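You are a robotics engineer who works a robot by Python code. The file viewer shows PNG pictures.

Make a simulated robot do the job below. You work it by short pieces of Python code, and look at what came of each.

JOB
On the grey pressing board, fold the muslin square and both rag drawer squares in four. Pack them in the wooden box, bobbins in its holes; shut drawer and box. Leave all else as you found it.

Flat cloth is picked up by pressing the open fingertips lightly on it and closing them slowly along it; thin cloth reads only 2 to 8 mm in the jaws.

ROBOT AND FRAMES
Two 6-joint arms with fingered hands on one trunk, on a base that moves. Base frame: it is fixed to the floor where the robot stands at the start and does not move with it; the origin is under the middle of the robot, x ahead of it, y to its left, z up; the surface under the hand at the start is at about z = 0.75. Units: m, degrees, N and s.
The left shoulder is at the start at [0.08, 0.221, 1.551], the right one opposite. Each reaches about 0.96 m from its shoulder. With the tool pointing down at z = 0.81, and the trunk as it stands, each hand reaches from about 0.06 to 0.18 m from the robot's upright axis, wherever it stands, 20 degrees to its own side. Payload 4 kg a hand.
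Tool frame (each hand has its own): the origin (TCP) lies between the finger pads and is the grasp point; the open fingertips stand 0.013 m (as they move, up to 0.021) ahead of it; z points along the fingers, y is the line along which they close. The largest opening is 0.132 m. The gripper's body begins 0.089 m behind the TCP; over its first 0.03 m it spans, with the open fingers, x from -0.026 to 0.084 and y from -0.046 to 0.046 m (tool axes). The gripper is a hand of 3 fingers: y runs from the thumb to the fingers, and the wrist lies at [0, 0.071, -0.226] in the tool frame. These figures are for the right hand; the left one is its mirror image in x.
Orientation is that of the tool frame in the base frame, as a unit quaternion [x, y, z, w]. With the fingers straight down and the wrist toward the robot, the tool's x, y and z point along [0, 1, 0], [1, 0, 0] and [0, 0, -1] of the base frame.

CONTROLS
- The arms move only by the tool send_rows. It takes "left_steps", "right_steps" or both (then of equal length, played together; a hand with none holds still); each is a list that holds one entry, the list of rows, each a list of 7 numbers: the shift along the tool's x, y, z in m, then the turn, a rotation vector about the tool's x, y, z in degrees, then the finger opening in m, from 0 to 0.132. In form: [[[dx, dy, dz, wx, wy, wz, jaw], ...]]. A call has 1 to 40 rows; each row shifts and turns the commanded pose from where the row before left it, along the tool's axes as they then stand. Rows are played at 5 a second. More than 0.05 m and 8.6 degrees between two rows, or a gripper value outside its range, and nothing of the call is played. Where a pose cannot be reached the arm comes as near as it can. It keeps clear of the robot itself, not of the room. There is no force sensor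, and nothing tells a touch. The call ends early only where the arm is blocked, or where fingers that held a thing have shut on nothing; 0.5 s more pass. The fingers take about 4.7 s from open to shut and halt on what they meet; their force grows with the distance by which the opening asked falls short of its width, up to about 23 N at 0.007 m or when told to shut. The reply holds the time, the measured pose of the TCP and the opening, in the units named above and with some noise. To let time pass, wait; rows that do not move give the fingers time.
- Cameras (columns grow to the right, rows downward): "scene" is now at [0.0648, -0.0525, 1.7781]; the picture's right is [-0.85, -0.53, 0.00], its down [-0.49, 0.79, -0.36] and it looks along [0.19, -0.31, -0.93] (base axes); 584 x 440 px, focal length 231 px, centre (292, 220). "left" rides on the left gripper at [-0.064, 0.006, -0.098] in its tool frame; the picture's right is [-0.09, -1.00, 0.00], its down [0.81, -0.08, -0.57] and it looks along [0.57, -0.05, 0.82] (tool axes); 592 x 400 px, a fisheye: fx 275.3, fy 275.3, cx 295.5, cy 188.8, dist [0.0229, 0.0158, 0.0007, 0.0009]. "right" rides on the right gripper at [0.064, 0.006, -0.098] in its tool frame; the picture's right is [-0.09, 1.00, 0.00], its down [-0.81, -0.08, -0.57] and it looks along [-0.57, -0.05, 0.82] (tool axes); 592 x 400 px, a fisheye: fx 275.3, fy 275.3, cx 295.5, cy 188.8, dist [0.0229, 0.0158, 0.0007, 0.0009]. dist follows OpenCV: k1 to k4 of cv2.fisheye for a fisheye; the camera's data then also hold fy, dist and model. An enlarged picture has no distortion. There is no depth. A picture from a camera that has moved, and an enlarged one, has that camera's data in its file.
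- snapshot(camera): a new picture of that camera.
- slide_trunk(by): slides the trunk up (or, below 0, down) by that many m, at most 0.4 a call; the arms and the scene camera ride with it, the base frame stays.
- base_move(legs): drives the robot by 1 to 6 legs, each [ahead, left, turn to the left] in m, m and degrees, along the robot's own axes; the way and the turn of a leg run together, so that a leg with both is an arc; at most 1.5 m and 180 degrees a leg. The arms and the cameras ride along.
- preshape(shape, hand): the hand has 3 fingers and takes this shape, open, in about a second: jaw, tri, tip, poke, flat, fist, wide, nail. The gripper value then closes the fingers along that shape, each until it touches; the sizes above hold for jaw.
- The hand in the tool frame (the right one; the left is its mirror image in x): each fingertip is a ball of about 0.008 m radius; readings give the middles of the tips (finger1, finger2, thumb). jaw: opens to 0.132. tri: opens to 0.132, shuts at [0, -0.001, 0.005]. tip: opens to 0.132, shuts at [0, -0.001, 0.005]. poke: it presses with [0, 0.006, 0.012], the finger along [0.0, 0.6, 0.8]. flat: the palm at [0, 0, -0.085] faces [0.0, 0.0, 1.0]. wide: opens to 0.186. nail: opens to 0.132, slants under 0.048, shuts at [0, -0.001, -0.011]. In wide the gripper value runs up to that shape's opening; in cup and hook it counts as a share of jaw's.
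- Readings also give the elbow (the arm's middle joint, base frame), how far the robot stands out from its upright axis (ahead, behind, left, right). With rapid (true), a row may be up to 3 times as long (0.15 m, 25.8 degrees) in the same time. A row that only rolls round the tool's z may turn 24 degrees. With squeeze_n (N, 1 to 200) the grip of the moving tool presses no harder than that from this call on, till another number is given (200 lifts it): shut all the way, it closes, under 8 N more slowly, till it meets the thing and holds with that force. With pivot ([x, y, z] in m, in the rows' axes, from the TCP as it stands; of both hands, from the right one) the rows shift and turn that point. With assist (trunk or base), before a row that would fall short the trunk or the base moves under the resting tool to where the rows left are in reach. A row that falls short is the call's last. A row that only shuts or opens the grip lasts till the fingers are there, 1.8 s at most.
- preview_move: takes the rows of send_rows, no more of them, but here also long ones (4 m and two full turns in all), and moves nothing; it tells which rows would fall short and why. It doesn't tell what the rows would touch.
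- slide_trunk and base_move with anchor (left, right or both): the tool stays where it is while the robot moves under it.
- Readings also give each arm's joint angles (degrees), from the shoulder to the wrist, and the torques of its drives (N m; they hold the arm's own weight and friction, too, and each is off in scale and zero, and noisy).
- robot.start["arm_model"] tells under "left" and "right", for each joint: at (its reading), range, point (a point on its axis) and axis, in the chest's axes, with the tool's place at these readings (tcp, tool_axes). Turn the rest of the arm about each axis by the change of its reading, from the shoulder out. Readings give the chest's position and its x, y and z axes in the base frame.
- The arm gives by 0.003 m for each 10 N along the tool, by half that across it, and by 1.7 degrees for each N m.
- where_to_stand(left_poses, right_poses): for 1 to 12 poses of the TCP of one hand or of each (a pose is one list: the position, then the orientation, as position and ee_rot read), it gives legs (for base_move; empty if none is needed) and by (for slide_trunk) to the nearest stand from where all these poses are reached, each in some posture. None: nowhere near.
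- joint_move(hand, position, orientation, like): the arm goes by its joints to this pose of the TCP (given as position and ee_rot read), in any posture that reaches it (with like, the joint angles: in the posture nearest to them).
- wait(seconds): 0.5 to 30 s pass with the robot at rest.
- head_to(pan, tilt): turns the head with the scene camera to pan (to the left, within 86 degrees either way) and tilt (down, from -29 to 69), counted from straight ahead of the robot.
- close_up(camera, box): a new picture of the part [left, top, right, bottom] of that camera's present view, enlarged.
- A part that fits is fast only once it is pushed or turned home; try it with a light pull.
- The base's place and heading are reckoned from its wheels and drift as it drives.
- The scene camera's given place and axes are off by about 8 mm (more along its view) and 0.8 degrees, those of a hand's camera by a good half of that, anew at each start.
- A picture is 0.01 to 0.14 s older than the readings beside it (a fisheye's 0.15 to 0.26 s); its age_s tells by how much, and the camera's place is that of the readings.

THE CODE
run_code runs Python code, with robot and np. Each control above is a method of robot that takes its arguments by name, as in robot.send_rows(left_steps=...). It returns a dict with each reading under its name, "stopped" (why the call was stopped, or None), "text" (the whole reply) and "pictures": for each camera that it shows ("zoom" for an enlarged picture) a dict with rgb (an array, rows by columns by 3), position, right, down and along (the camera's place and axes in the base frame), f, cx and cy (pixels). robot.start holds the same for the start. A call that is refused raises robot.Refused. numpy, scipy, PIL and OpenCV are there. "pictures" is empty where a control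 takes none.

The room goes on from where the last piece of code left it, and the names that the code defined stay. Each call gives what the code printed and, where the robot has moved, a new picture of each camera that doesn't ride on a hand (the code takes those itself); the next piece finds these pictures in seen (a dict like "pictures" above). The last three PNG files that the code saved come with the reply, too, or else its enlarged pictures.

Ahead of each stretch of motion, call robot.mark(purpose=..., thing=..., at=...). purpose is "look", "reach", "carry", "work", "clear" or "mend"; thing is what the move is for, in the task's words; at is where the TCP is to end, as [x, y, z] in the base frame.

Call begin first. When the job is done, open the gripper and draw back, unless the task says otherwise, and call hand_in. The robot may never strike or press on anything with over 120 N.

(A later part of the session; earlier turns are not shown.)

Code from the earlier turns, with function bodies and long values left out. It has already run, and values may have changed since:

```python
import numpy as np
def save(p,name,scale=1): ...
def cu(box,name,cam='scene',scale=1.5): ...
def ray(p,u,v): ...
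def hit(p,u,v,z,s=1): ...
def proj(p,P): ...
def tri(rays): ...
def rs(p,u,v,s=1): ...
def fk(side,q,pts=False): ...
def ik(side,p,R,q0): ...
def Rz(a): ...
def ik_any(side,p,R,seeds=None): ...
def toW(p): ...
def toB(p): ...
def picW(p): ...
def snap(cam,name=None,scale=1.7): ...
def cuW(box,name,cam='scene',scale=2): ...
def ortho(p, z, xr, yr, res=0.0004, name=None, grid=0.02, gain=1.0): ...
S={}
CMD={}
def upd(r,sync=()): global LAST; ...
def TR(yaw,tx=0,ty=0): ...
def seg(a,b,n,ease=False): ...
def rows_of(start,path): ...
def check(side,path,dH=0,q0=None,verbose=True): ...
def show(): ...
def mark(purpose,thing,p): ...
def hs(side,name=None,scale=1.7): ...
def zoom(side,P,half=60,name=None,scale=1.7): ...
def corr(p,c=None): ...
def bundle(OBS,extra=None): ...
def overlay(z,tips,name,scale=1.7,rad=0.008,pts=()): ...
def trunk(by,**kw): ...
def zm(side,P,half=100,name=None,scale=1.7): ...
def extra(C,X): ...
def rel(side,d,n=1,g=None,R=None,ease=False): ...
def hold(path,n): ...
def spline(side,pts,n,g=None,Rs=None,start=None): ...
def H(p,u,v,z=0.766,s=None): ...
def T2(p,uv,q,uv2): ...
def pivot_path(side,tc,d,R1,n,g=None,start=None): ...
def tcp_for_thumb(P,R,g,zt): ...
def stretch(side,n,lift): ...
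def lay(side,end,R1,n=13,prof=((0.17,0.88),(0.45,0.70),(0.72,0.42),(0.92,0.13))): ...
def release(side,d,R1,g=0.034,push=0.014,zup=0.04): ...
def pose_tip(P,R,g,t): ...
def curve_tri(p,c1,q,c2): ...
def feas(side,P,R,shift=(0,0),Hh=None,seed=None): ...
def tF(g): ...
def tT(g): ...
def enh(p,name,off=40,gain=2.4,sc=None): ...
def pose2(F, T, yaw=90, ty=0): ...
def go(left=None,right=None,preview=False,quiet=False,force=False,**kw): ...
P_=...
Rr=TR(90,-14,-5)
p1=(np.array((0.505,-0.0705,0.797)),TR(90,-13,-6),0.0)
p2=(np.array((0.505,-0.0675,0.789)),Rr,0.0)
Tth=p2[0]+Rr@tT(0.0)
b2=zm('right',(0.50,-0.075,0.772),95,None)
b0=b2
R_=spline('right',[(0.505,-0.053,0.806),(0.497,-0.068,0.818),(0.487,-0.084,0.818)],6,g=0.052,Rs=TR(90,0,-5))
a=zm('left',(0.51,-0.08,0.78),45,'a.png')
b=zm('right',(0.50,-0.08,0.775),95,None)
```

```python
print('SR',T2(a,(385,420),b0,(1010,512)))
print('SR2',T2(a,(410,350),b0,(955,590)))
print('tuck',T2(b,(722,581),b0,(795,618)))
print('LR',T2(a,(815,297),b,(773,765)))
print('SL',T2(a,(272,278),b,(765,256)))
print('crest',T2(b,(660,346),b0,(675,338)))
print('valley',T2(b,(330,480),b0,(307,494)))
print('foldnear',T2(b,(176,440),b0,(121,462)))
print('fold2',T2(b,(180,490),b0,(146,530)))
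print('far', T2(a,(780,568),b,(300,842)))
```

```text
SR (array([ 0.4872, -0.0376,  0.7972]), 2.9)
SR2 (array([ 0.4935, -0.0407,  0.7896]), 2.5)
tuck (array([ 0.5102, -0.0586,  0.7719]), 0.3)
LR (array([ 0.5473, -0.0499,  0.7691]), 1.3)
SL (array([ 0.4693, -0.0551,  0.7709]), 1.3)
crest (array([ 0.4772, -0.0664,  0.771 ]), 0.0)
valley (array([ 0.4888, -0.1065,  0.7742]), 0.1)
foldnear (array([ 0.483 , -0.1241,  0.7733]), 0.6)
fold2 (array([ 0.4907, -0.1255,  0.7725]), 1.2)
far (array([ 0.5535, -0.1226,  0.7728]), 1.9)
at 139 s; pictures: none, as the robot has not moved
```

```python
g=0.052
def nf(g): return np.array([0.012,g/2+0.008,0.005])   # near finger (right hand, yaw 90)
k=[((0.491,-0.048,0.813),-1,-4),((0.502,-0.046,0.802),-3,-3),((0.502,-0.045,0.791),-5,-2),((0.495,-0.045,0.785),-6,-1),((0.487,-0.045,0.781),-6,0),((0.481,-0.045,0.778),-4,0),((0.479,-0.045,0.7752),0,0),((0.479,-0.045,0.7745),0,0),((0.479,-0.045,0.7745),0,0)]
R_=[pose_tip(p,TR(90,tx,ty),g+(0.003 if i>=6 else 0),nf(g)) for i,(p,tx,ty) in enumerate(k)]
c=R_[-1]
R_+=spline('right',[c[0]+[0,0,0.02],c[0]+[0,-0.03,0.05],c[0]+[0,-0.10,0.07]],8,g=0.055,Rs=TR(90,5,-5),start=c)
_=check('right',R_)
go(None,R_)
a=zm('left',(0.51,-0.08,0.78),45,'a.png')
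b=zm('right',(0.50,-0.08,0.775),75,None); enh(b,'b.png',25,2.0)
s=zoom('scene',(0.51,-0.08,0.77),22,'s.png',2)
```

```text
right ik err 0.0000 min [ -30.    4.    0.   77.  -43. -113.  -87.] max [ -14.   16.    0.  104.  -37. -109.  -70.] end [ -14.    4.    0.  104.  -37. -109.  -87.]
t 142.9
left p [0.5041 0.2002 0.8539] d(mm) [-0.9  0.2 -1.1] rot [ 0.  -0.2  0.3] g 0.0582 tips [[-0.012, 0.0369, 0.0049], [0.012, 0.0361, 0.0059], [0.0003, -0.0378, 0.0048]]
right p [ 0.492  -0.1795  0.849 ] d(mm) [ 1.  -0.5 -0.5] rot [ 0.1 -0.2  0.2] g 0.0552 tips [[0.0122, 0.0343, 0.0048], [-0.0121, 0.0347, 0.0039], [-0.0007, -0.0369, 0.0046]]
at 143 s; pictures: scene, a.png, b.png, s.png
```

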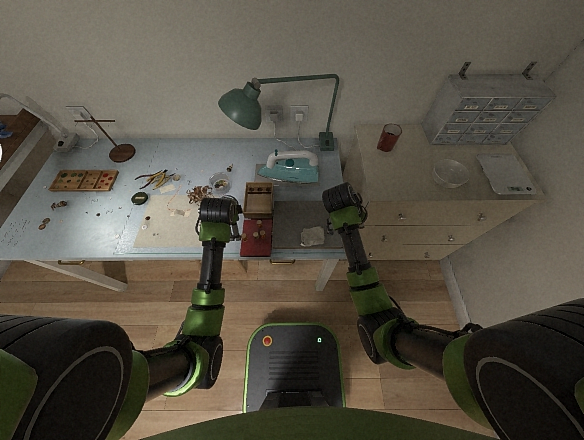

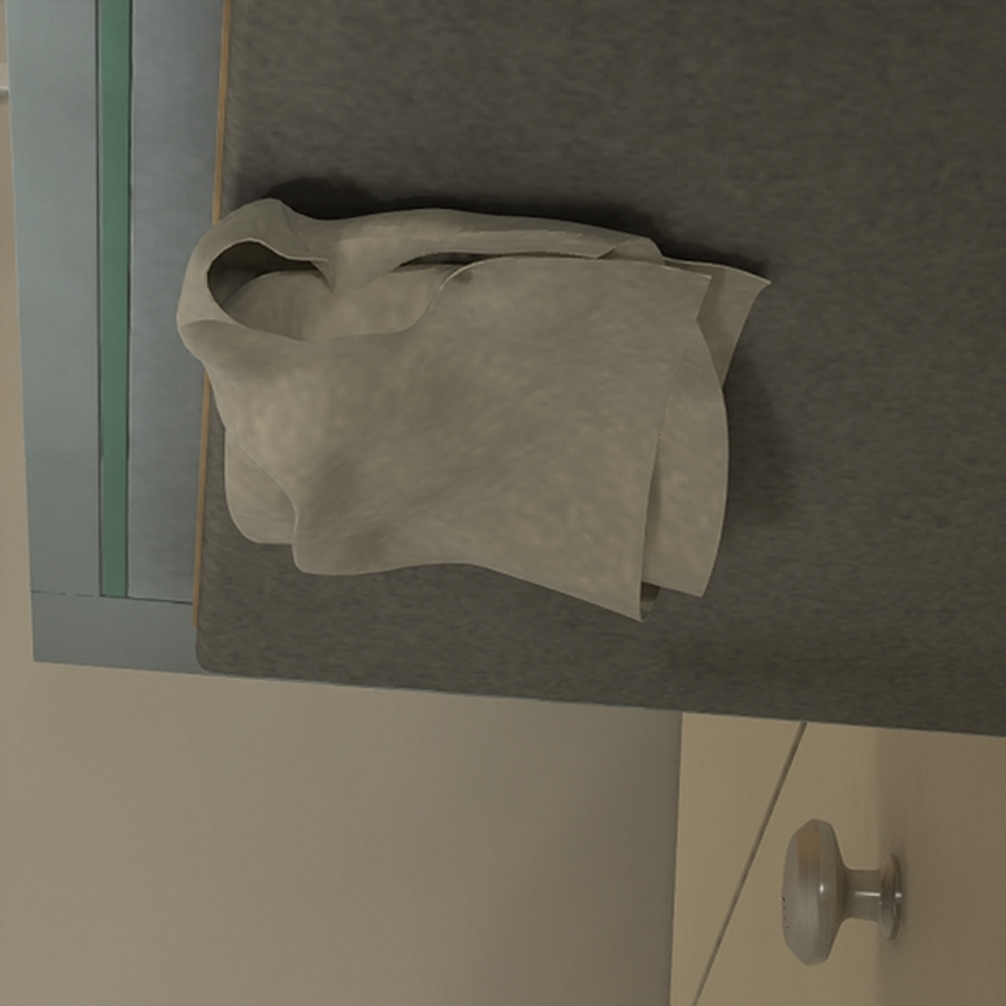

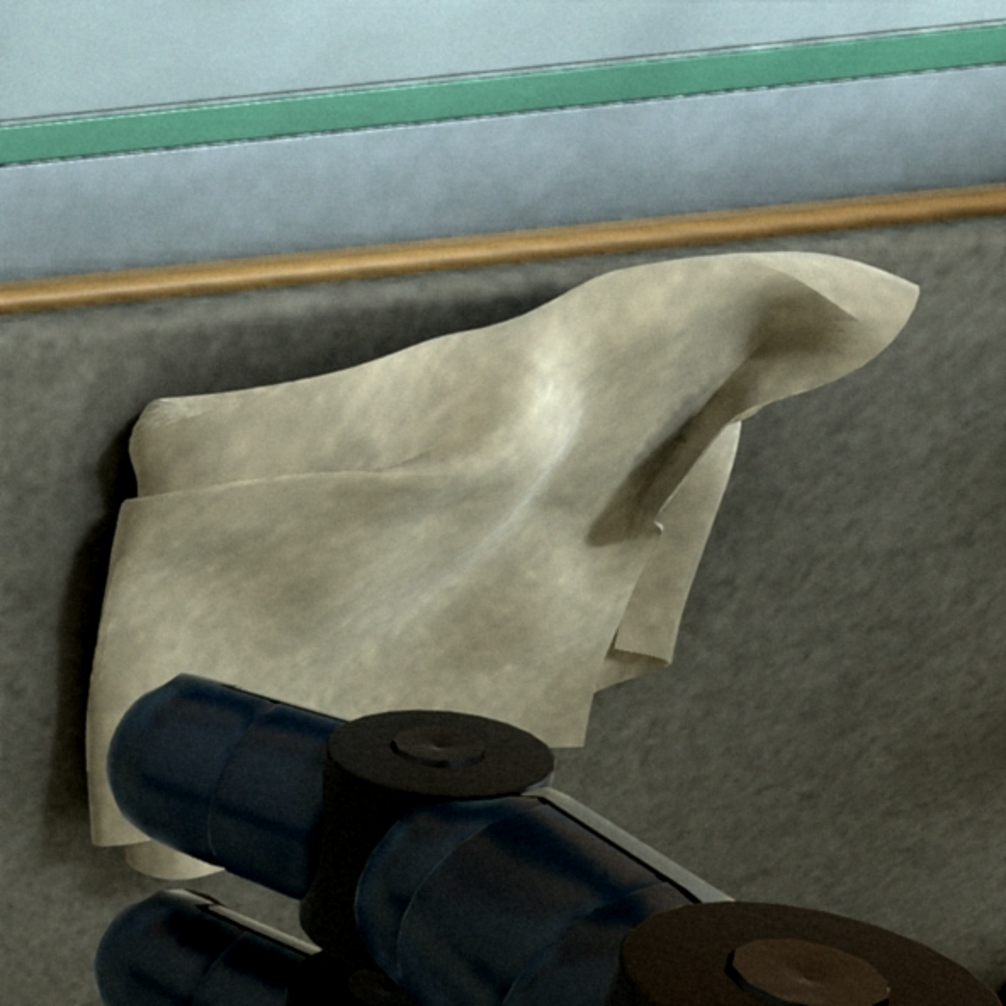

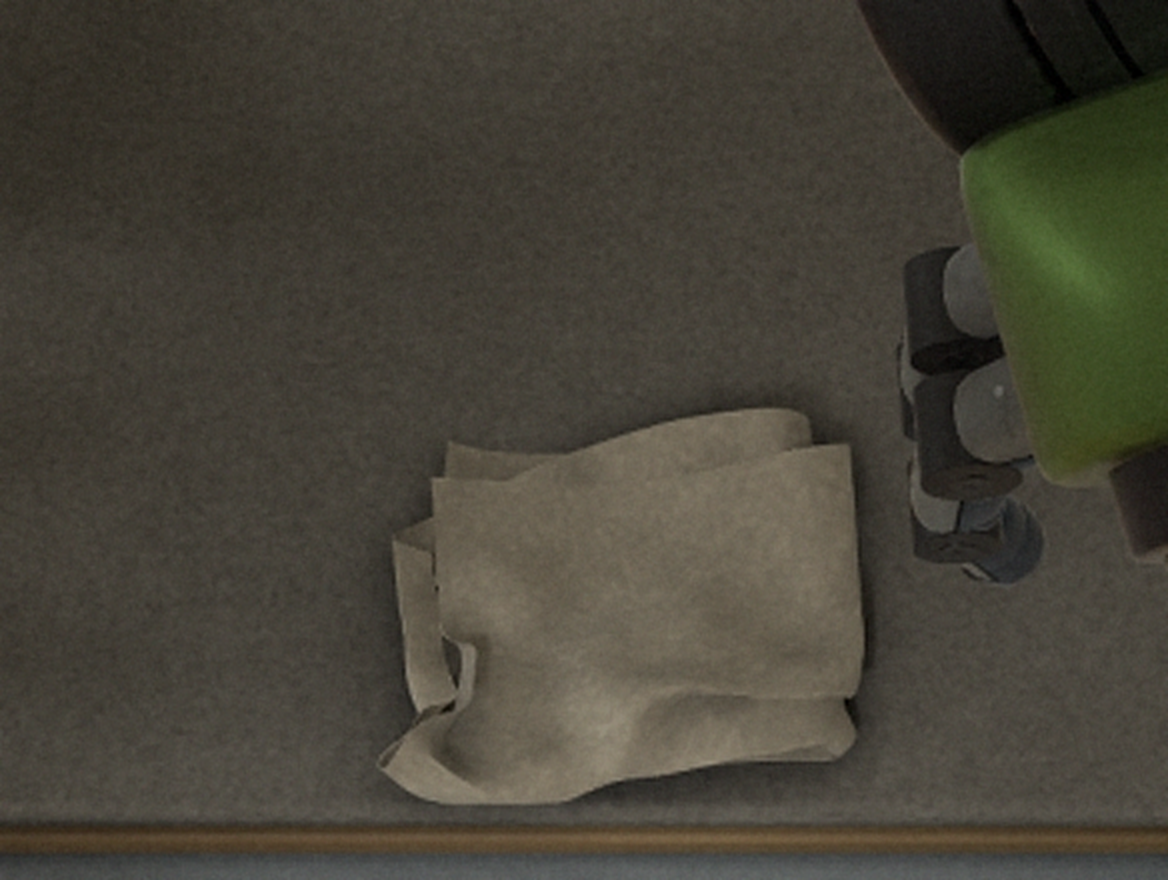

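```python
print('SR',T2(a,(205,325),b,(918,288)), T2(a,(205,325),s,(379,768)))
print('LR',T2(a,(711,277),b,(584,746)))
print('foldfar',T2(a,(640,620),b,(92,843)),T2(s,(850,445),b,(92,843)))
print('foldnear',T2(a,(240,538),b,(150,402)))
print('fold tuck',T2(a,(298,570),b,(122,502)))
print('UR',T2(a,(655,240),b,(670,662)))
print('LL',H(a,770,282,0.768))
sb=zoom('scene',(0.66,0.13,0.77),30,'s.png',2)
ab=zm('left',(0.66,0.135,0.77),130,'a2.png')
```

```text
SR (array([ 0.4628, -0.0388,  0.7877]), 1.6) (array([ 0.4629, -0.0319,  0.7905]), 2.4)
LR (array([ 0.5319, -0.0459,  0.7705]), 0.7)
foldfar (array([ 0.5326, -0.1304,  0.7801]), 0.7) (array([ 0.5363, -0.1283,  0.7736]), 0.1)
foldnear (array([ 0.468 , -0.1262,  0.7746]), 0.3)
fold tuck (array([ 0.4786, -0.1296,  0.7775]), 0.6)
UR (array([ 0.5206, -0.0362,  0.7705]), 2.9)
LL [ 0.5417 -0.0508  0.768 ]
at 143 s; pictures: s.png, a2.png
```

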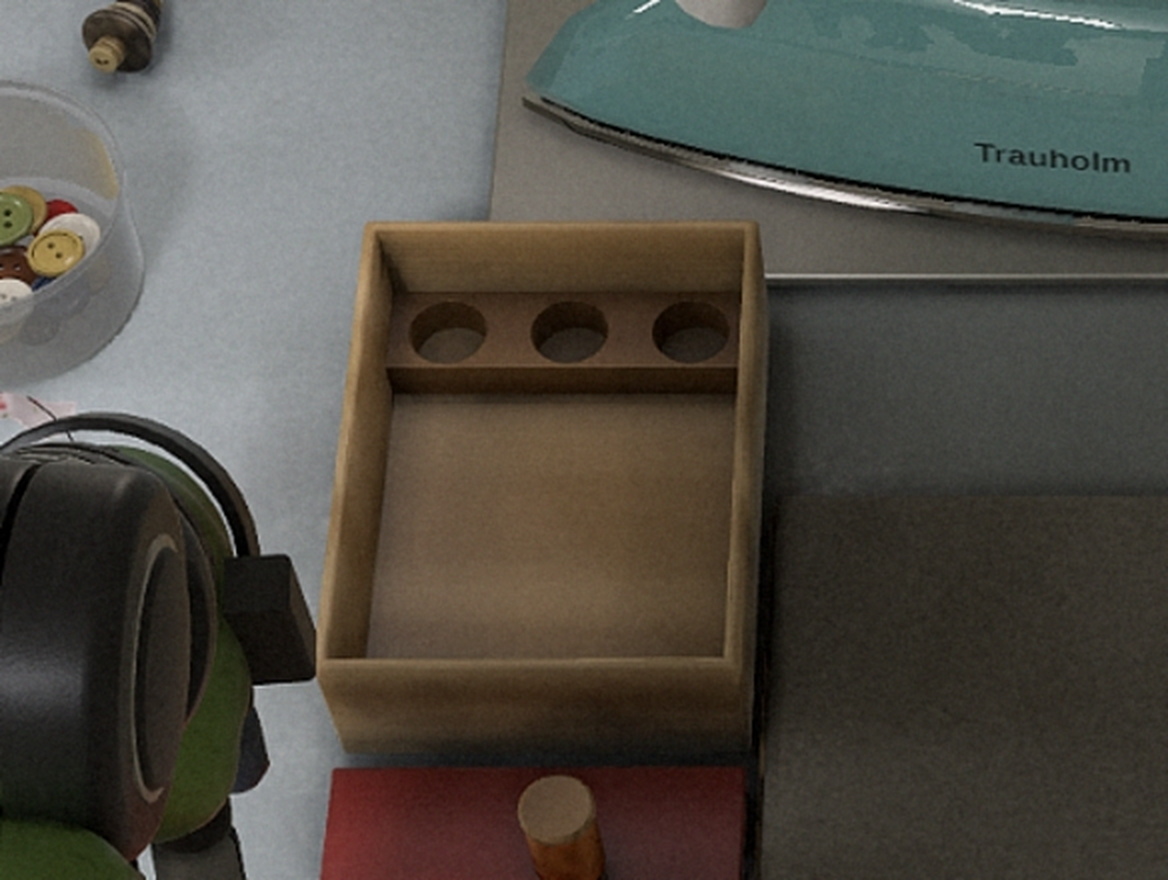

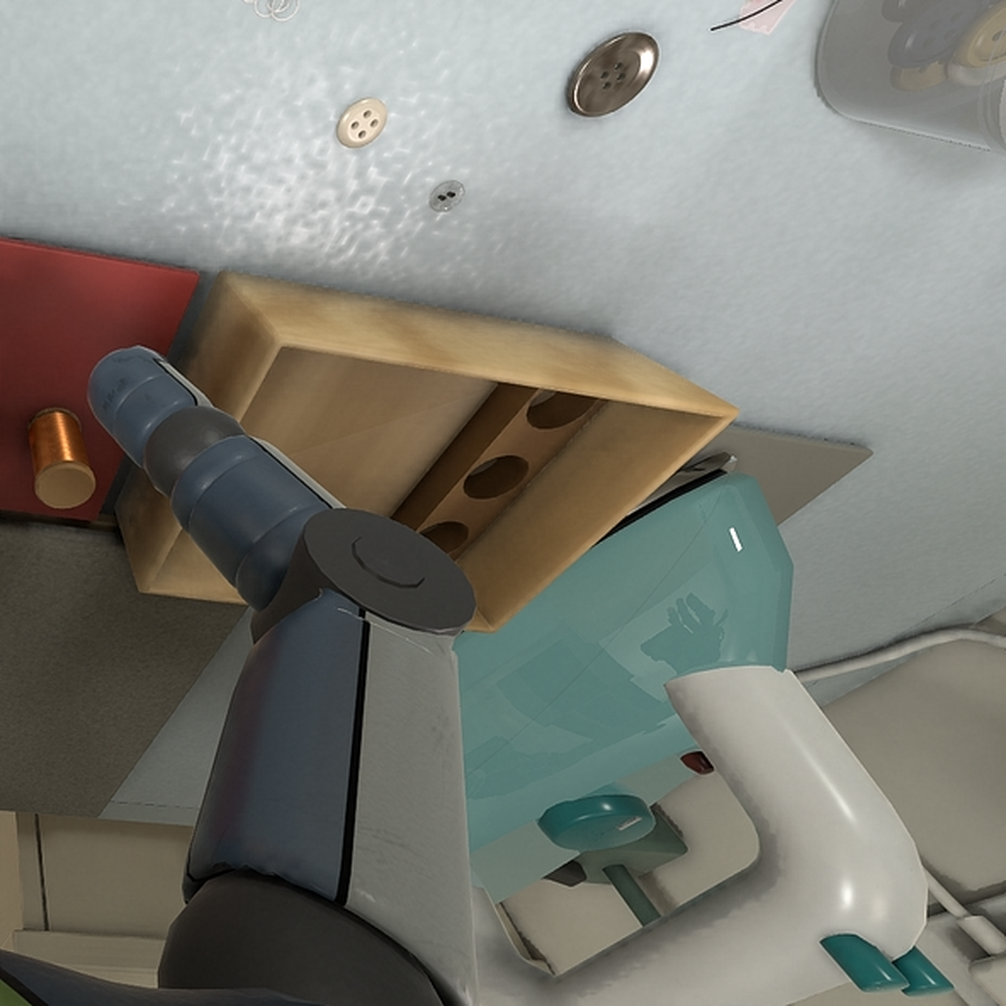

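```python
L_=spline('left',[(0.505,0.08,0.865),(0.503,-0.05,0.85),(0.503,-0.113,0.825),(0.503,-0.1245,0.803)],16,g=0.028,Rs=TR(-90,0,0))
R_=spline('right',[(0.475,-0.26,0.865),(0.44,-0.335,0.875)],9,g=0.055,Rs=TR(140,0,-5))
_=check('left',L_);_=check('right',R_)
for tx in(0,10,20):
    print(tx,check('left',[(np.array((0.503,-0.1245,0.781)),TR(-90,tx,0),0)],q0=_[1][0]*0+check('left',L_,verbose=False)[1][-1],verbose=False))
```

```text
left ik err 0.0000 min [ -45.   -2.    0.   48.  -41. -114. -162.] max [ -8.  36.   0. 112. -12. -71. -50.] end [ -45.   36.    0.   48.  -30. -112.  -50.]
right ik err 0.0000 min [ -12.  -12.    0.  107.  -38. -105. -152.] max [ 13.   2.   0. 123. -17. -71. -93.] end [  13.  -12.    0.  123.  -17.  -71. -152.]
0 (np.float64(2.259927616521212e-09), array([[ -44.5498,   38.0433,    0.    ,   41.0287,  -28.7274, -107.3356,  -47.158 ]]))
10 (np.float64(0.005681731692767185), array([[ -47.042 ,   51.8627,    0.    ,   12.1095,  -32.3108, -101.6482,  -38.6188]]))
20 (np.float64(0.027467944462582473), array([[ -49.0999,   51.4106,    0.    ,   12.1089,  -36.798 , -105.5134,  -37.494 ]]))
at 143 s; pictures: none, as the robot has not moved
```

```python
mark('reach','muslin square',(0.503,-0.1245,0.781))
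go(L_,R_)
a=zm('left',(0.503,-0.10,0.775),120,None); enh(a,'a.png',20,1.8)
b=zm('right',(0.50,-0.11,0.775),50,None); enh(b,'b.png',25,2.0)
```

```text
t 147.4
left p [ 0.5027 -0.1241  0.8019] d(mm) [-0.3  0.4 -1.1] rot [-0.   0.1  0.1] g 0.0291 tips [[-0.0124, 0.0223, 0.0056], [0.0124, 0.0219, 0.0053], [0.0001, -0.0225, 0.0037]]
right p [ 0.4423 -0.3358  0.8736] d(mm) [ 2.3 -0.8 -1.4] rot [-0.1 -0.2  0.3] g 0.0552 tips [[0.0122, 0.0343, 0.0048], [-0.0121, 0.0347, 0.0039], [-0.0007, -0.0369, 0.0046]]
at 147 s; pictures: scene, a.png, b.png
```

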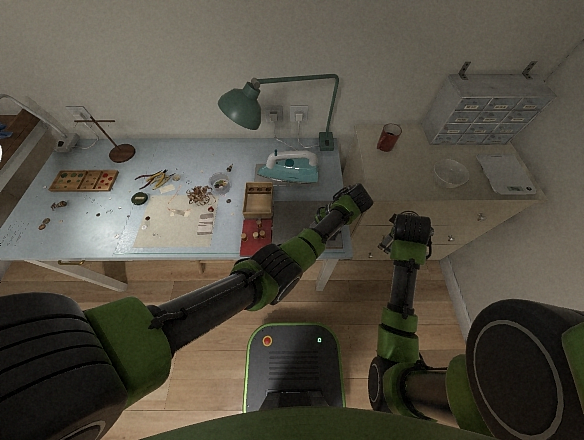

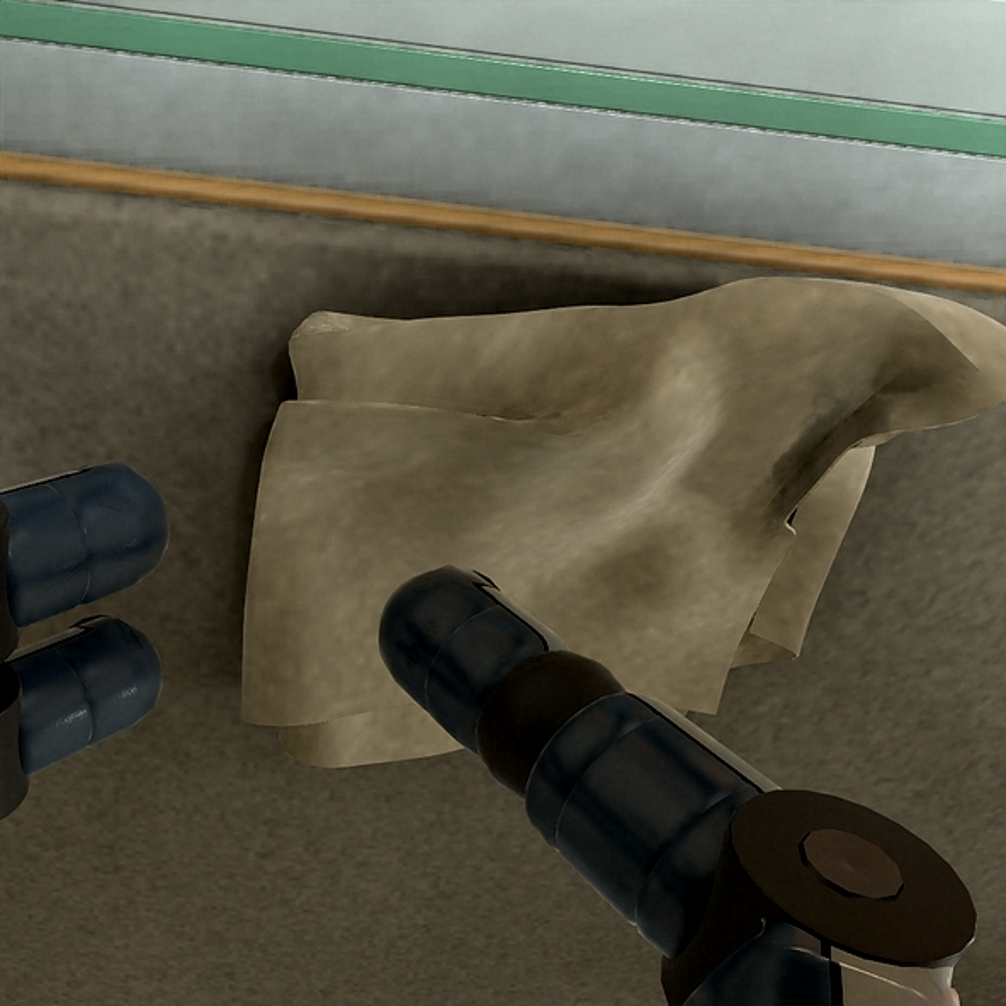

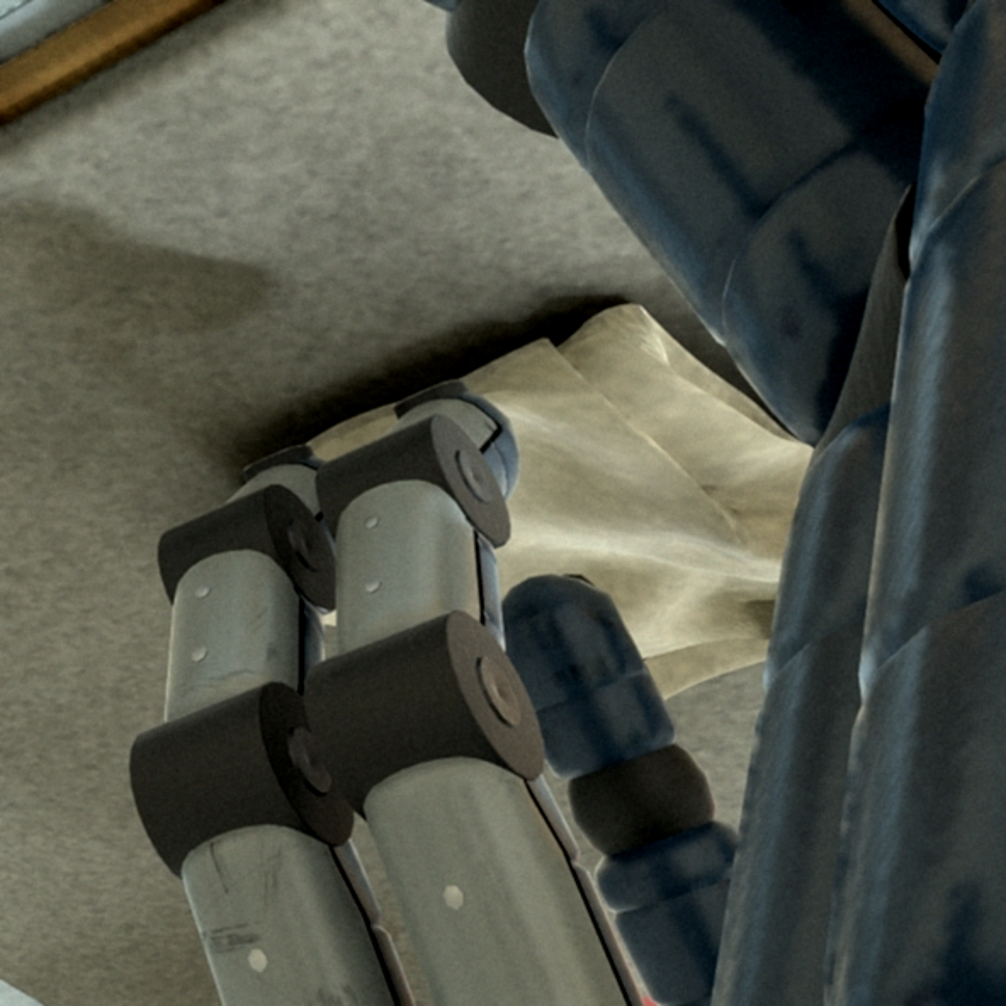

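```python
Rl=TR(-90,0,0)
L_=rel('left',(0,0,-0.0222),4,ease=True)
for i,g in enumerate([0.024,0.020,0.016,0.012,0.008,0.004,0.0]):
    L_.append((np.array([0.503,-0.1245+(0.028-g)/2,0.7808-0.0002*i]),Rl,g))
L_.append(L_[-1])
go(L_,None)
a=zm('left',(0.503,-0.10,0.775),120,None); enh(a,'a.png',20,1.8)
b=zm('right',(0.50,-0.11,0.775),50,None); enh(b,'b.png',25,2.0)
```

```text
t 150.1
left p [ 0.5028 -0.1107  0.7794] d(mm) [-0.2 -0.2 -0.2] rot [-0.1  0.1  0.1] g 0.0101 tips [[-0.0111, 0.0068, 0.0024], [0.0119, 0.0059, 0.0019], [-0.0007, -0.0039, -0.0012]]
right p [ 0.4422 -0.3358  0.8735] d(mm) [ 2.2 -0.8 -1.5] rot [-0.1 -0.2  0.3] g 0.0552 tips [[0.0122, 0.0343, 0.0048], [-0.0121, 0.0347, 0.0039], [-0.0007, -0.0369, 0.0046]]
at 150 s; pictures: scene, a.png, b.png
```

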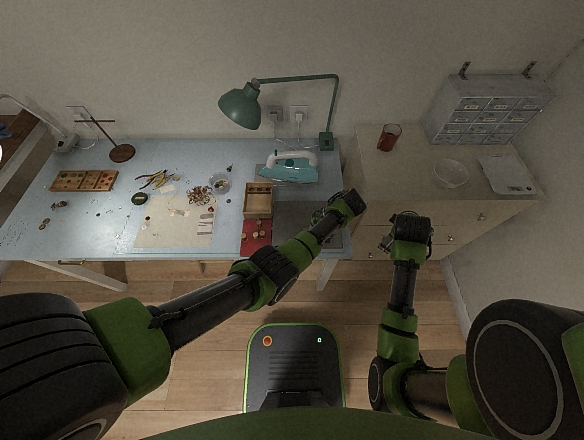

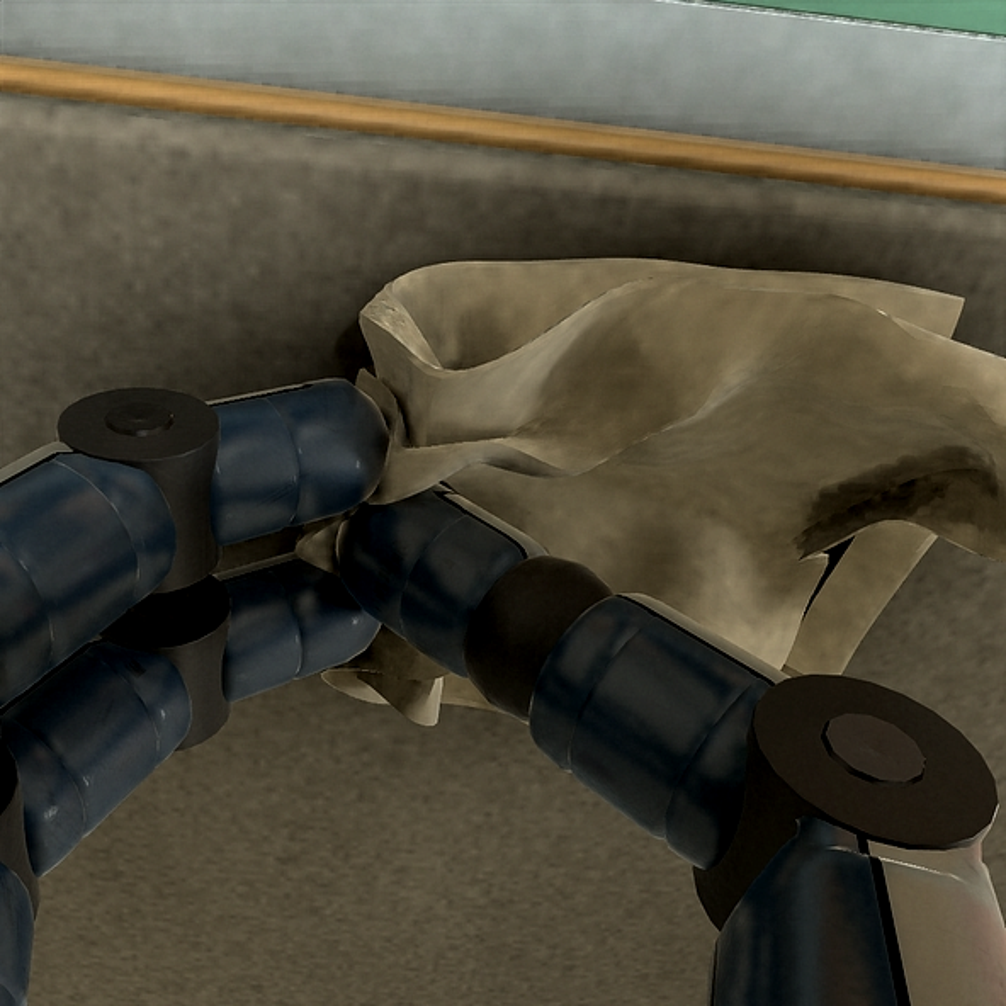

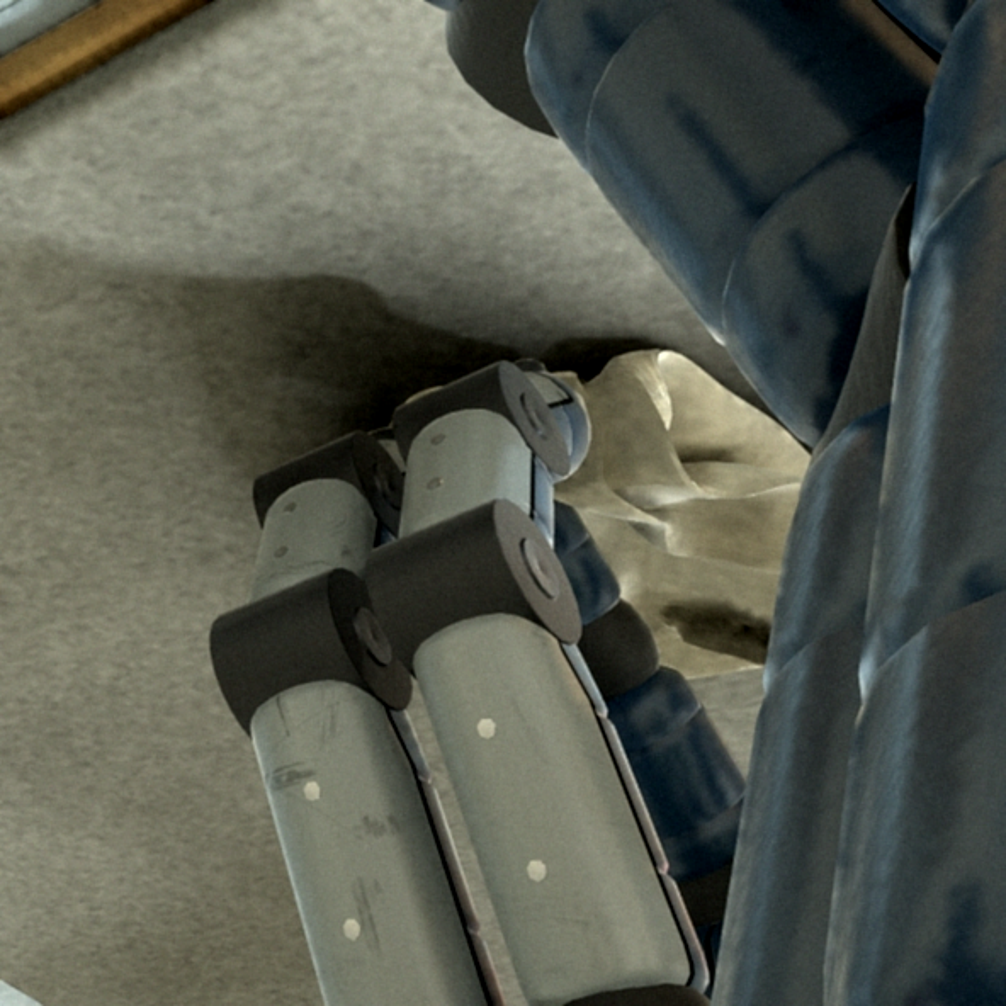

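```python
L_=spline('left',[(0.504,-0.103,0.805),(0.512,-0.08,0.845),(0.54,-0.04,0.88),(0.58,0.01,0.892)],14,Rs=TR(-90,0,-10))
_=check('left',L_)
mark('carry','muslin square',(0.66,0.11,0.80))
go(L_,None)
P_=S['left']['p']+[0,0.015,-0.04]
a=zm('left',P_,130,None); enh(a,'a.png',20,1.8)
b=zm('right',P_,40,None); enh(b,'b.png',25,2.0)
s=zoom('scene',P_,30,'s.png',2)
```

```text
left ik err 0.0184 min [ -43.   25.    0.   51.  -43. -115.  -70.] max [ -31.   33.    0.   80.  -31. -111.  -51.] end [ -31.   26.    0.   80.  -43. -114.  -70.]
left ik err 0.0184 min [ -43.   25.    0.   51.  -43. -115.  -70.] max [ -31.   33.    0.   80.  -31. -111.  -51.] end [ -31.   26.    0.   80.  -43. -114.  -70.]
Traceback (most recent call last):
  File "code102", line 4, in <module>
    go(L_,None)
    ~~^^^^^^^^^
  File "code90", line 7, in go
    if e>0.0012: check(s,p); raise RuntimeError('path not reachable: %s %.4f'%(s,e))
                             ^^^^^^^^^^^^^^^^^^^^^^^^^^^^^^^^^^^^^^^^^^^^^^^^^^^^^^^
RuntimeError: path not reachable: left 0.0184
at 150 s; pictures: none, as the robot has not moved
```

```python
pts=[(0.504,-0.103,0.805),(0.512,-0.08,0.845),(0.54,-0.04,0.88),(0.58,0.01,0.892),(0.63,0.09,0.892),(0.655,0.15,0.885),(0.655,0.15,0.845),(0.655,0.11,0.80)]
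for dH in(0,0.04,0.08):
    print('dH',dH)
    for P_ in pts:
        out=[]
        for yaw,tx,ty in[(-90,0,0),(-90,0,-10),(-90,0,-20),(-90,15,0),(-90,15,-10),(-120,0,0),(-120,0,-10),(-150,0,0)]:
            q,e=feas('left',P_,TR(yaw,tx,ty),Hh=S['chest'][2]+dH); out.append('%5.0f%s'%(q[5],'*' if e>0.001 else ' '))
        print(P_,''.join(out))
```

```text
dH 0
(0.504, -0.103, 0.805)  -113  -112  -109  -110  -115  -100   -98   -84 
(0.512, -0.08, 0.845)  -115* -115* -113  -115* -115* -105  -101   -88 
(0.54, -0.04, 0.88)  -115* -115* -114  -115* -115* -106  -102   -89 
(0.58, 0.01, 0.892)  -115* -114  -110  -115* -115* -102   -98   -87 
(0.63, 0.09, 0.892)  -111  -107  -102  -112  -110   -95   -90   -80 
(0.655, 0.15, 0.885)  -106  -102   -96  -107  -104   -90   -84   -76 
(0.655, 0.15, 0.845)  -100   -97   -92  -102  -100   -85   -79   -70 
(0.655, 0.11, 0.8)   -94   -92   -88   -91*  -96   -80   -76   -65 
dH 0.04
(0.504, -0.103, 0.805)  -106  -105  -103  -102* -102*  -95   -93   -78 
(0.512, -0.08, 0.845)  -113  -111  -108  -114  -115* -100   -97   -83 
(0.54, -0.04, 0.88)  -115* -113  -109  -115* -115* -101   -97   -84 
(0.58, 0.01, 0.892)  -113  -110  -105  -115* -114   -98   -93   -81 
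(0.63, 0.09, 0.892)  -106  -103   -98  -108  -106   -91   -85   -75 
(0.655, 0.15, 0.885)  -100   -97   -92  -102  -100   -85   -79   -70 
(0.655, 0.15, 0.845)   -95   -92   -87   -96   -96   -80   -74   -64 
(0.655, 0.11, 0.8)   -84   -86   -83   -86*  -85*  -74   -71   -58 
dH 0.08
(0.504, -0.103, 0.805)   -94   -98   -97   -97*  -96*  -88   -87   -73 
(0.512, -0.08, 0.845)  -106  -105  -103  -102* -107   -94   -92   -77 
(0.54, -0.04, 0.88)  -110  -108  -104  -111  -112   -96   -93   -79 
(0.58, 0.01, 0.892)  -108  -105  -101  -109  -109   -93   -89   -76 
(0.63, 0.09, 0.892)  -100   -97   -93  -102  -102   -85   -81   -69 
(0.655, 0.15, 0.885)   -95   -92   -87   -96   -96   -80   -74   -64 
(0.655, 0.15, 0.845)   -87   -86   -81   -86*  -90   -74   -69   -58 
(0.655, 0.11, 0.8)   -75*  -77   -76   -81*  -80*  -66   -65   -51
at 150 s; pictures: none, as the robot has not moved
```

```python
def keyp(side,keys,n,g=None,start=None):
    # keys: (pos, yaw,tx,ty) incl. angles of the start as first entry (pos None); chord-length spline for the position, monotone for the angles
    from scipy.interpolate import CubicSpline, PchipInterpolator
    c=start or CMD[side]
    P=np.array([c[0] if k[0] is None else k[0] for k in keys],float); A=np.array([k[1:4] for k in keys],float)
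    d=np.linalg.norm(np.diff(P,axis=0),axis=1)+0.001*np.abs(np.diff(A,axis=0)).max(1); d=np.r_[0,np.cumsum(d)]; d/=d[-1]
    cs=CubicSpline(d,P,bc_type='natural'); pa=PchipInterpolator(d,A); g1=c[2] if g is None else g
    return [(cs(t),TR(*pa(t)),c[2]+(g1-c[2])*t) for t in np.arange(1,n+1)/n]
L_=keyp('left',[(None,-90,0,0),((0.504,-0.104,0.805),-92,0,-2),((0.512,-0.083,0.845),-108,0,-5),((0.54,-0.04,0.88),-128,0,-8),((0.59,0.04,0.892),-155,0,-10),((0.645,0.135,0.89),-180,0,-10)],21)
_=check('left',L_)
mark('carry','muslin square',(0.63,0.138,0.80))
go(L_,None)
P_=S['left']['p']+[0.015,0,-0.05]
a=zm('left',P_,130,None); enh(a,'a.png',20,1.5)
b=zm('right',P_,30,None); enh(b,'b.png',25,1.6)
s=zoom('scene',P_,30,'s.png',2)
```

```text
left ik err 0.0000 min [ -44.   12.    0.   54.  -46. -113. -169.] max [-10.  32.   0.  98.  -9. -60. -52.] end [ -10.   14.    0.   95.   -9.  -60. -169.]
t 154.9
left p [0.6444 0.1359 0.89  ] d(mm) [-0.6  0.9 -0. ] rot [ 0.  -0.3  0.1] g 0.0059 tips [[-0.0118, 0.0073, 0.0028], [0.0123, 0.0062, 0.003], [-0.0007, -0.0031, 0.0004]]
right p [ 0.4423 -0.3351  0.8738] d(mm) [ 2.3 -0.1 -1.2] rot [-0.1 -0.2  0.3] g 0.0552 tips [[0.0122, 0.0343, 0.0048], [-0.0121, 0.0347, 0.0039], [-0.0007, -0.0369, 0.0046]]
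at 155 s; pictures: scene, a.png, b.png, s.png
```

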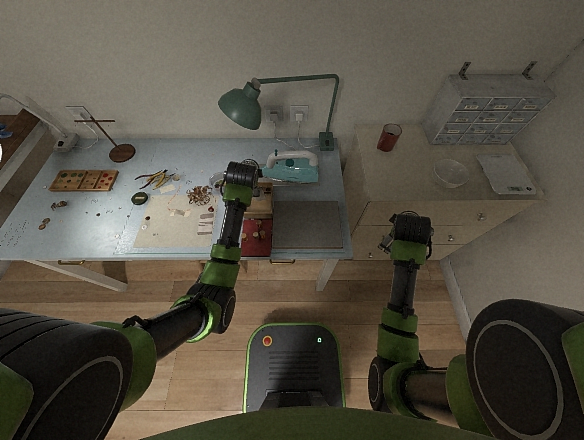

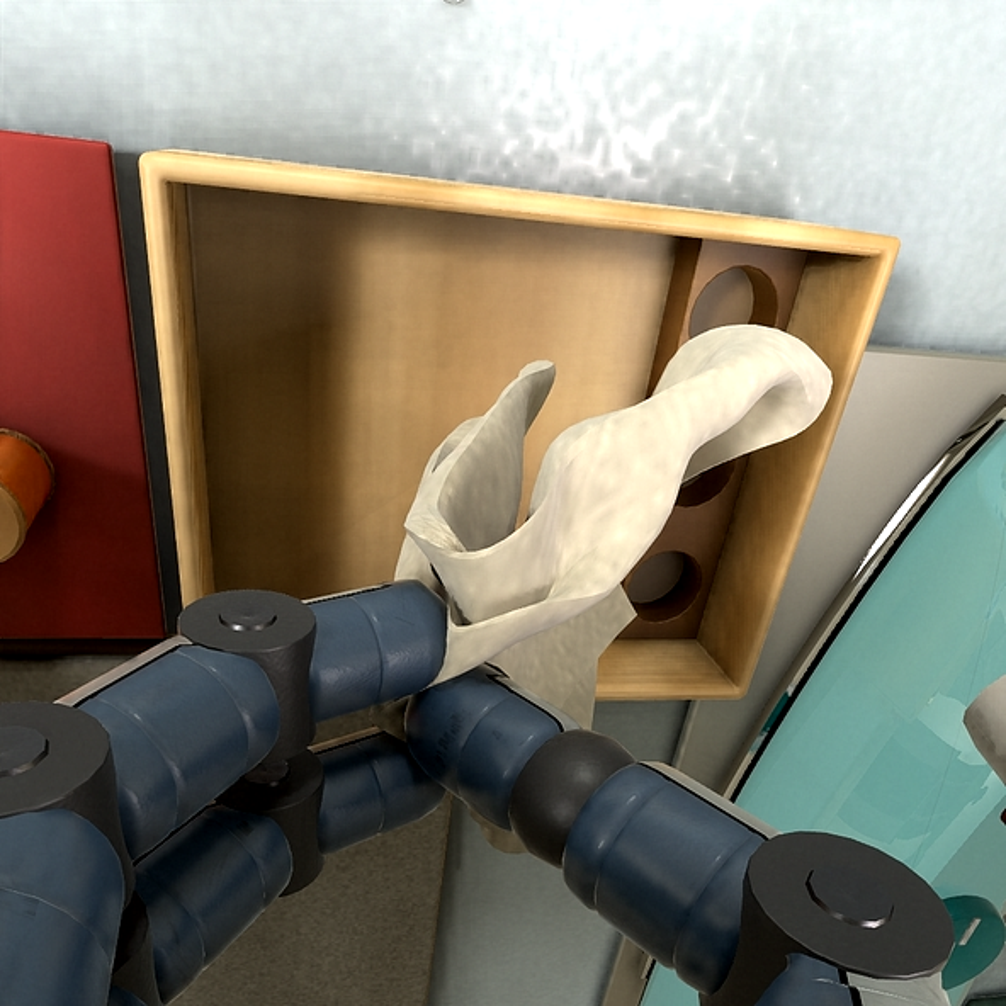

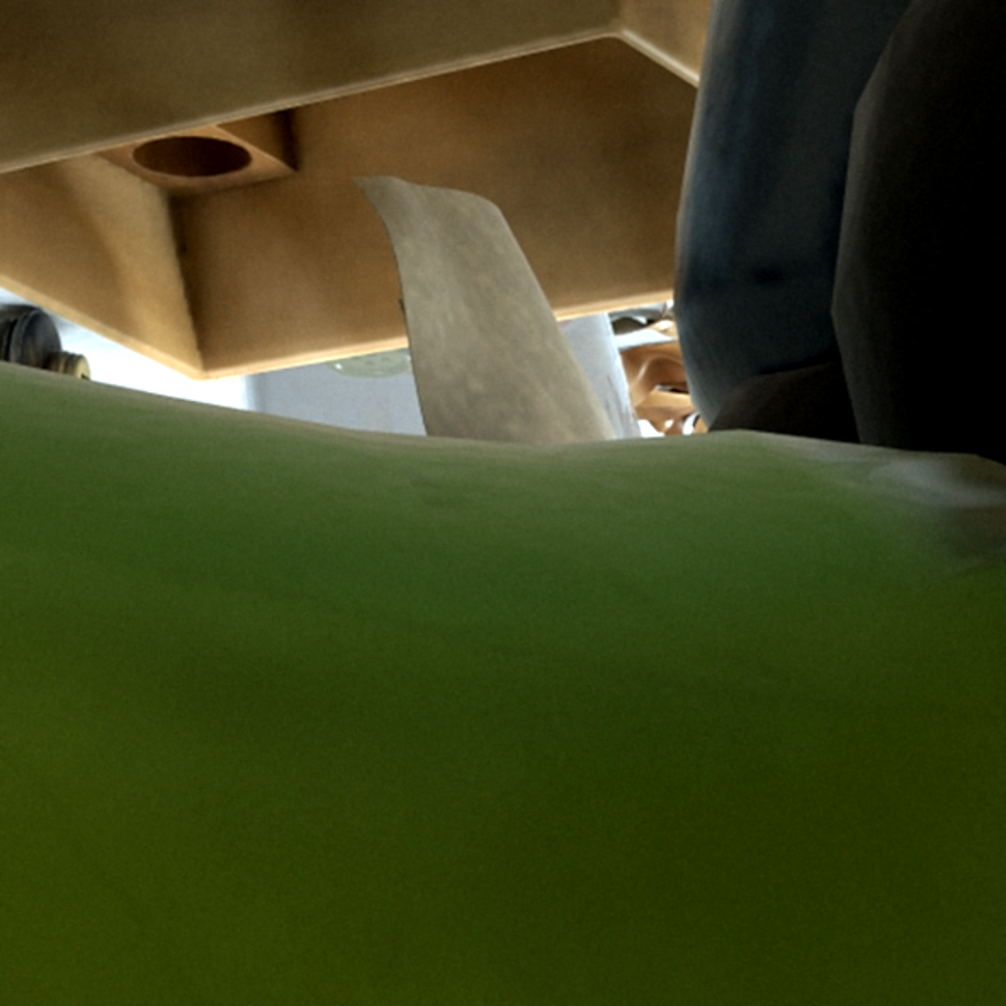

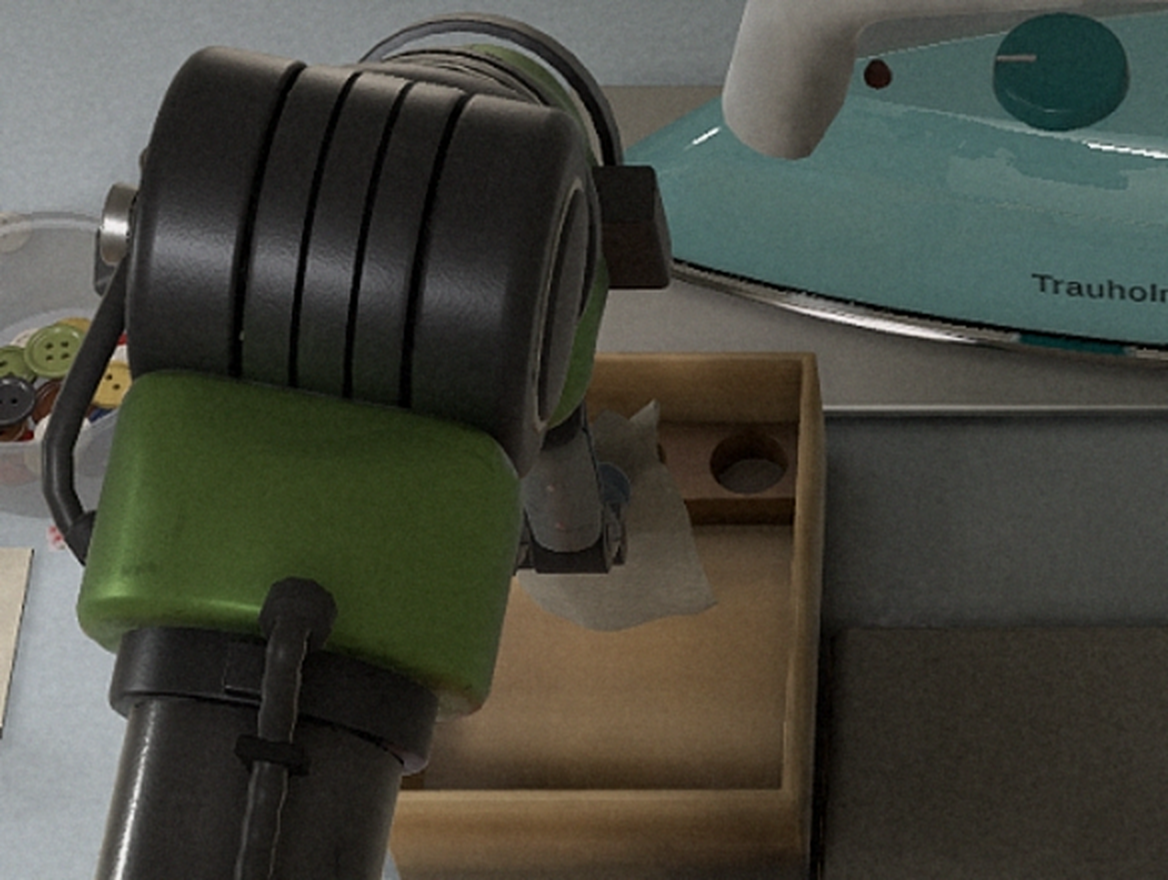

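```python
print('LL',T2(s,(716,604),b,(355,180)))
print('LR?',T2(s,(655,401),a,(636,615)))
for z in(0.815,0.83): print('SL',H(a,545,363,z),'horn',H(a,830,380,z+0.02))
for n,u1,u2 in[('rim NL',(141,153),(317,668)),('rim FL',(900,240),(366,223)),('rim FR',(745,698),(757,223)),('hole L',(735,308),(448,332)),('hole R',(662,585),(690,332))]:
    print(n,T2(a,u1,sb,u2))
print('ab rim FL',T2(a,(900,240),ab,(739,412)),'in NL',T2(a,(167,180),ab,(279,346)),'holeL',T2(a,(735,308),ab,(560,405)))
for n,uv,z in[('in NL',(167,180),0.796),('in FL',(881,255),0.796),('in FR',(738,682),0.796),('block near top L',(702,240),0.768),('block foot L',(676,238),0.755),('block far top L',(808,255),0.768),('block far top R',(698,638),0.768)]:
    print(n,H(a,*uv,z))
```

```text
LL (array([0.6614, 0.1037, 0.8009]), 1.6)
LR? (array([0.7026, 0.1215, 0.8311]), 4.6)
SL [0.674 0.171 0.815] horn [0.7234 0.175  0.835 ]
SL [0.6696 0.1738 0.83  ] horn [0.7135 0.1778 0.85  ]
rim NL (array([0.5998, 0.1969, 0.7946]), 0.8)
rim FL (array([0.7575, 0.1966, 0.7914]), 0.6)
rim FR (array([0.7544, 0.0794, 0.795 ]), 1.5)
hole L (array([0.7408, 0.1763, 0.7578]), 0.3)
hole R (array([0.7353, 0.1013, 0.7652]), 0.4)
ab rim FL (array([0.7534, 0.1964, 0.7982]), 0.3) in NL (array([0.6034, 0.1936, 0.7951]), 0.4) holeL (array([0.7333, 0.1767, 0.7704]), 1.5)
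in NL [0.6037 0.194  0.796 ]
in FL [0.7517 0.1935 0.796 ]
in FR [0.7514 0.0849 0.796 ]
block near top L [0.7224 0.1914 0.768 ]
block foot L [0.7213 0.1906 0.755 ]
block far top L [0.7509 0.1905 0.768 ]
block far top R [0.7512 0.0842 0.768 ]
at 155 s; pictures: none, as the robot has not moved
```

```python
L_=keyp('left',[(None,-180,0,-10),((0.664,0.139,0.865),-180,0,-18),((0.671,0.140,0.841),-180,0,-24),((0.655,0.140,0.826),-180,0,-22),((0.638,0.140,0.813),-180,0,-17),((0.629,0.140,0.804),-180,0,-12)],13)
_=check('left',L_)
go(L_,None)
P_=np.array([0.665,0.138,0.77])
a=zm('left',P_,150,None); enh(a,'a.png',20,1.5)
```

```text
left ik err 0.0000 min [ -11.    7.    0.   87.  -17.  -56. -168.] max [ -10.   13.    0.   95.  -10.  -34. -161.] end [ -10.    9.    0.   87.  -12.  -45. -165.]
t 158.2
left p [0.6279 0.1405 0.8041] d(mm) [-1.1  0.5  0.1] rot [ 0.1 -0.1  0.2] g 0.0059 tips [[-0.0118, 0.0073, 0.0028], [0.0123, 0.0062, 0.003], [-0.0007, -0.0031, 0.0004]]
right p [ 0.4424 -0.3352  0.8737] d(mm) [ 2.4 -0.2 -1.3] rot [-0.1 -0.2  0.3] g 0.0552 tips [[0.0122, 0.0343, 0.0048], [-0.0121, 0.0347, 0.0039], [-0.0007, -0.0369, 0.0046]]
at 158 s; pictures: scene, a.png
```

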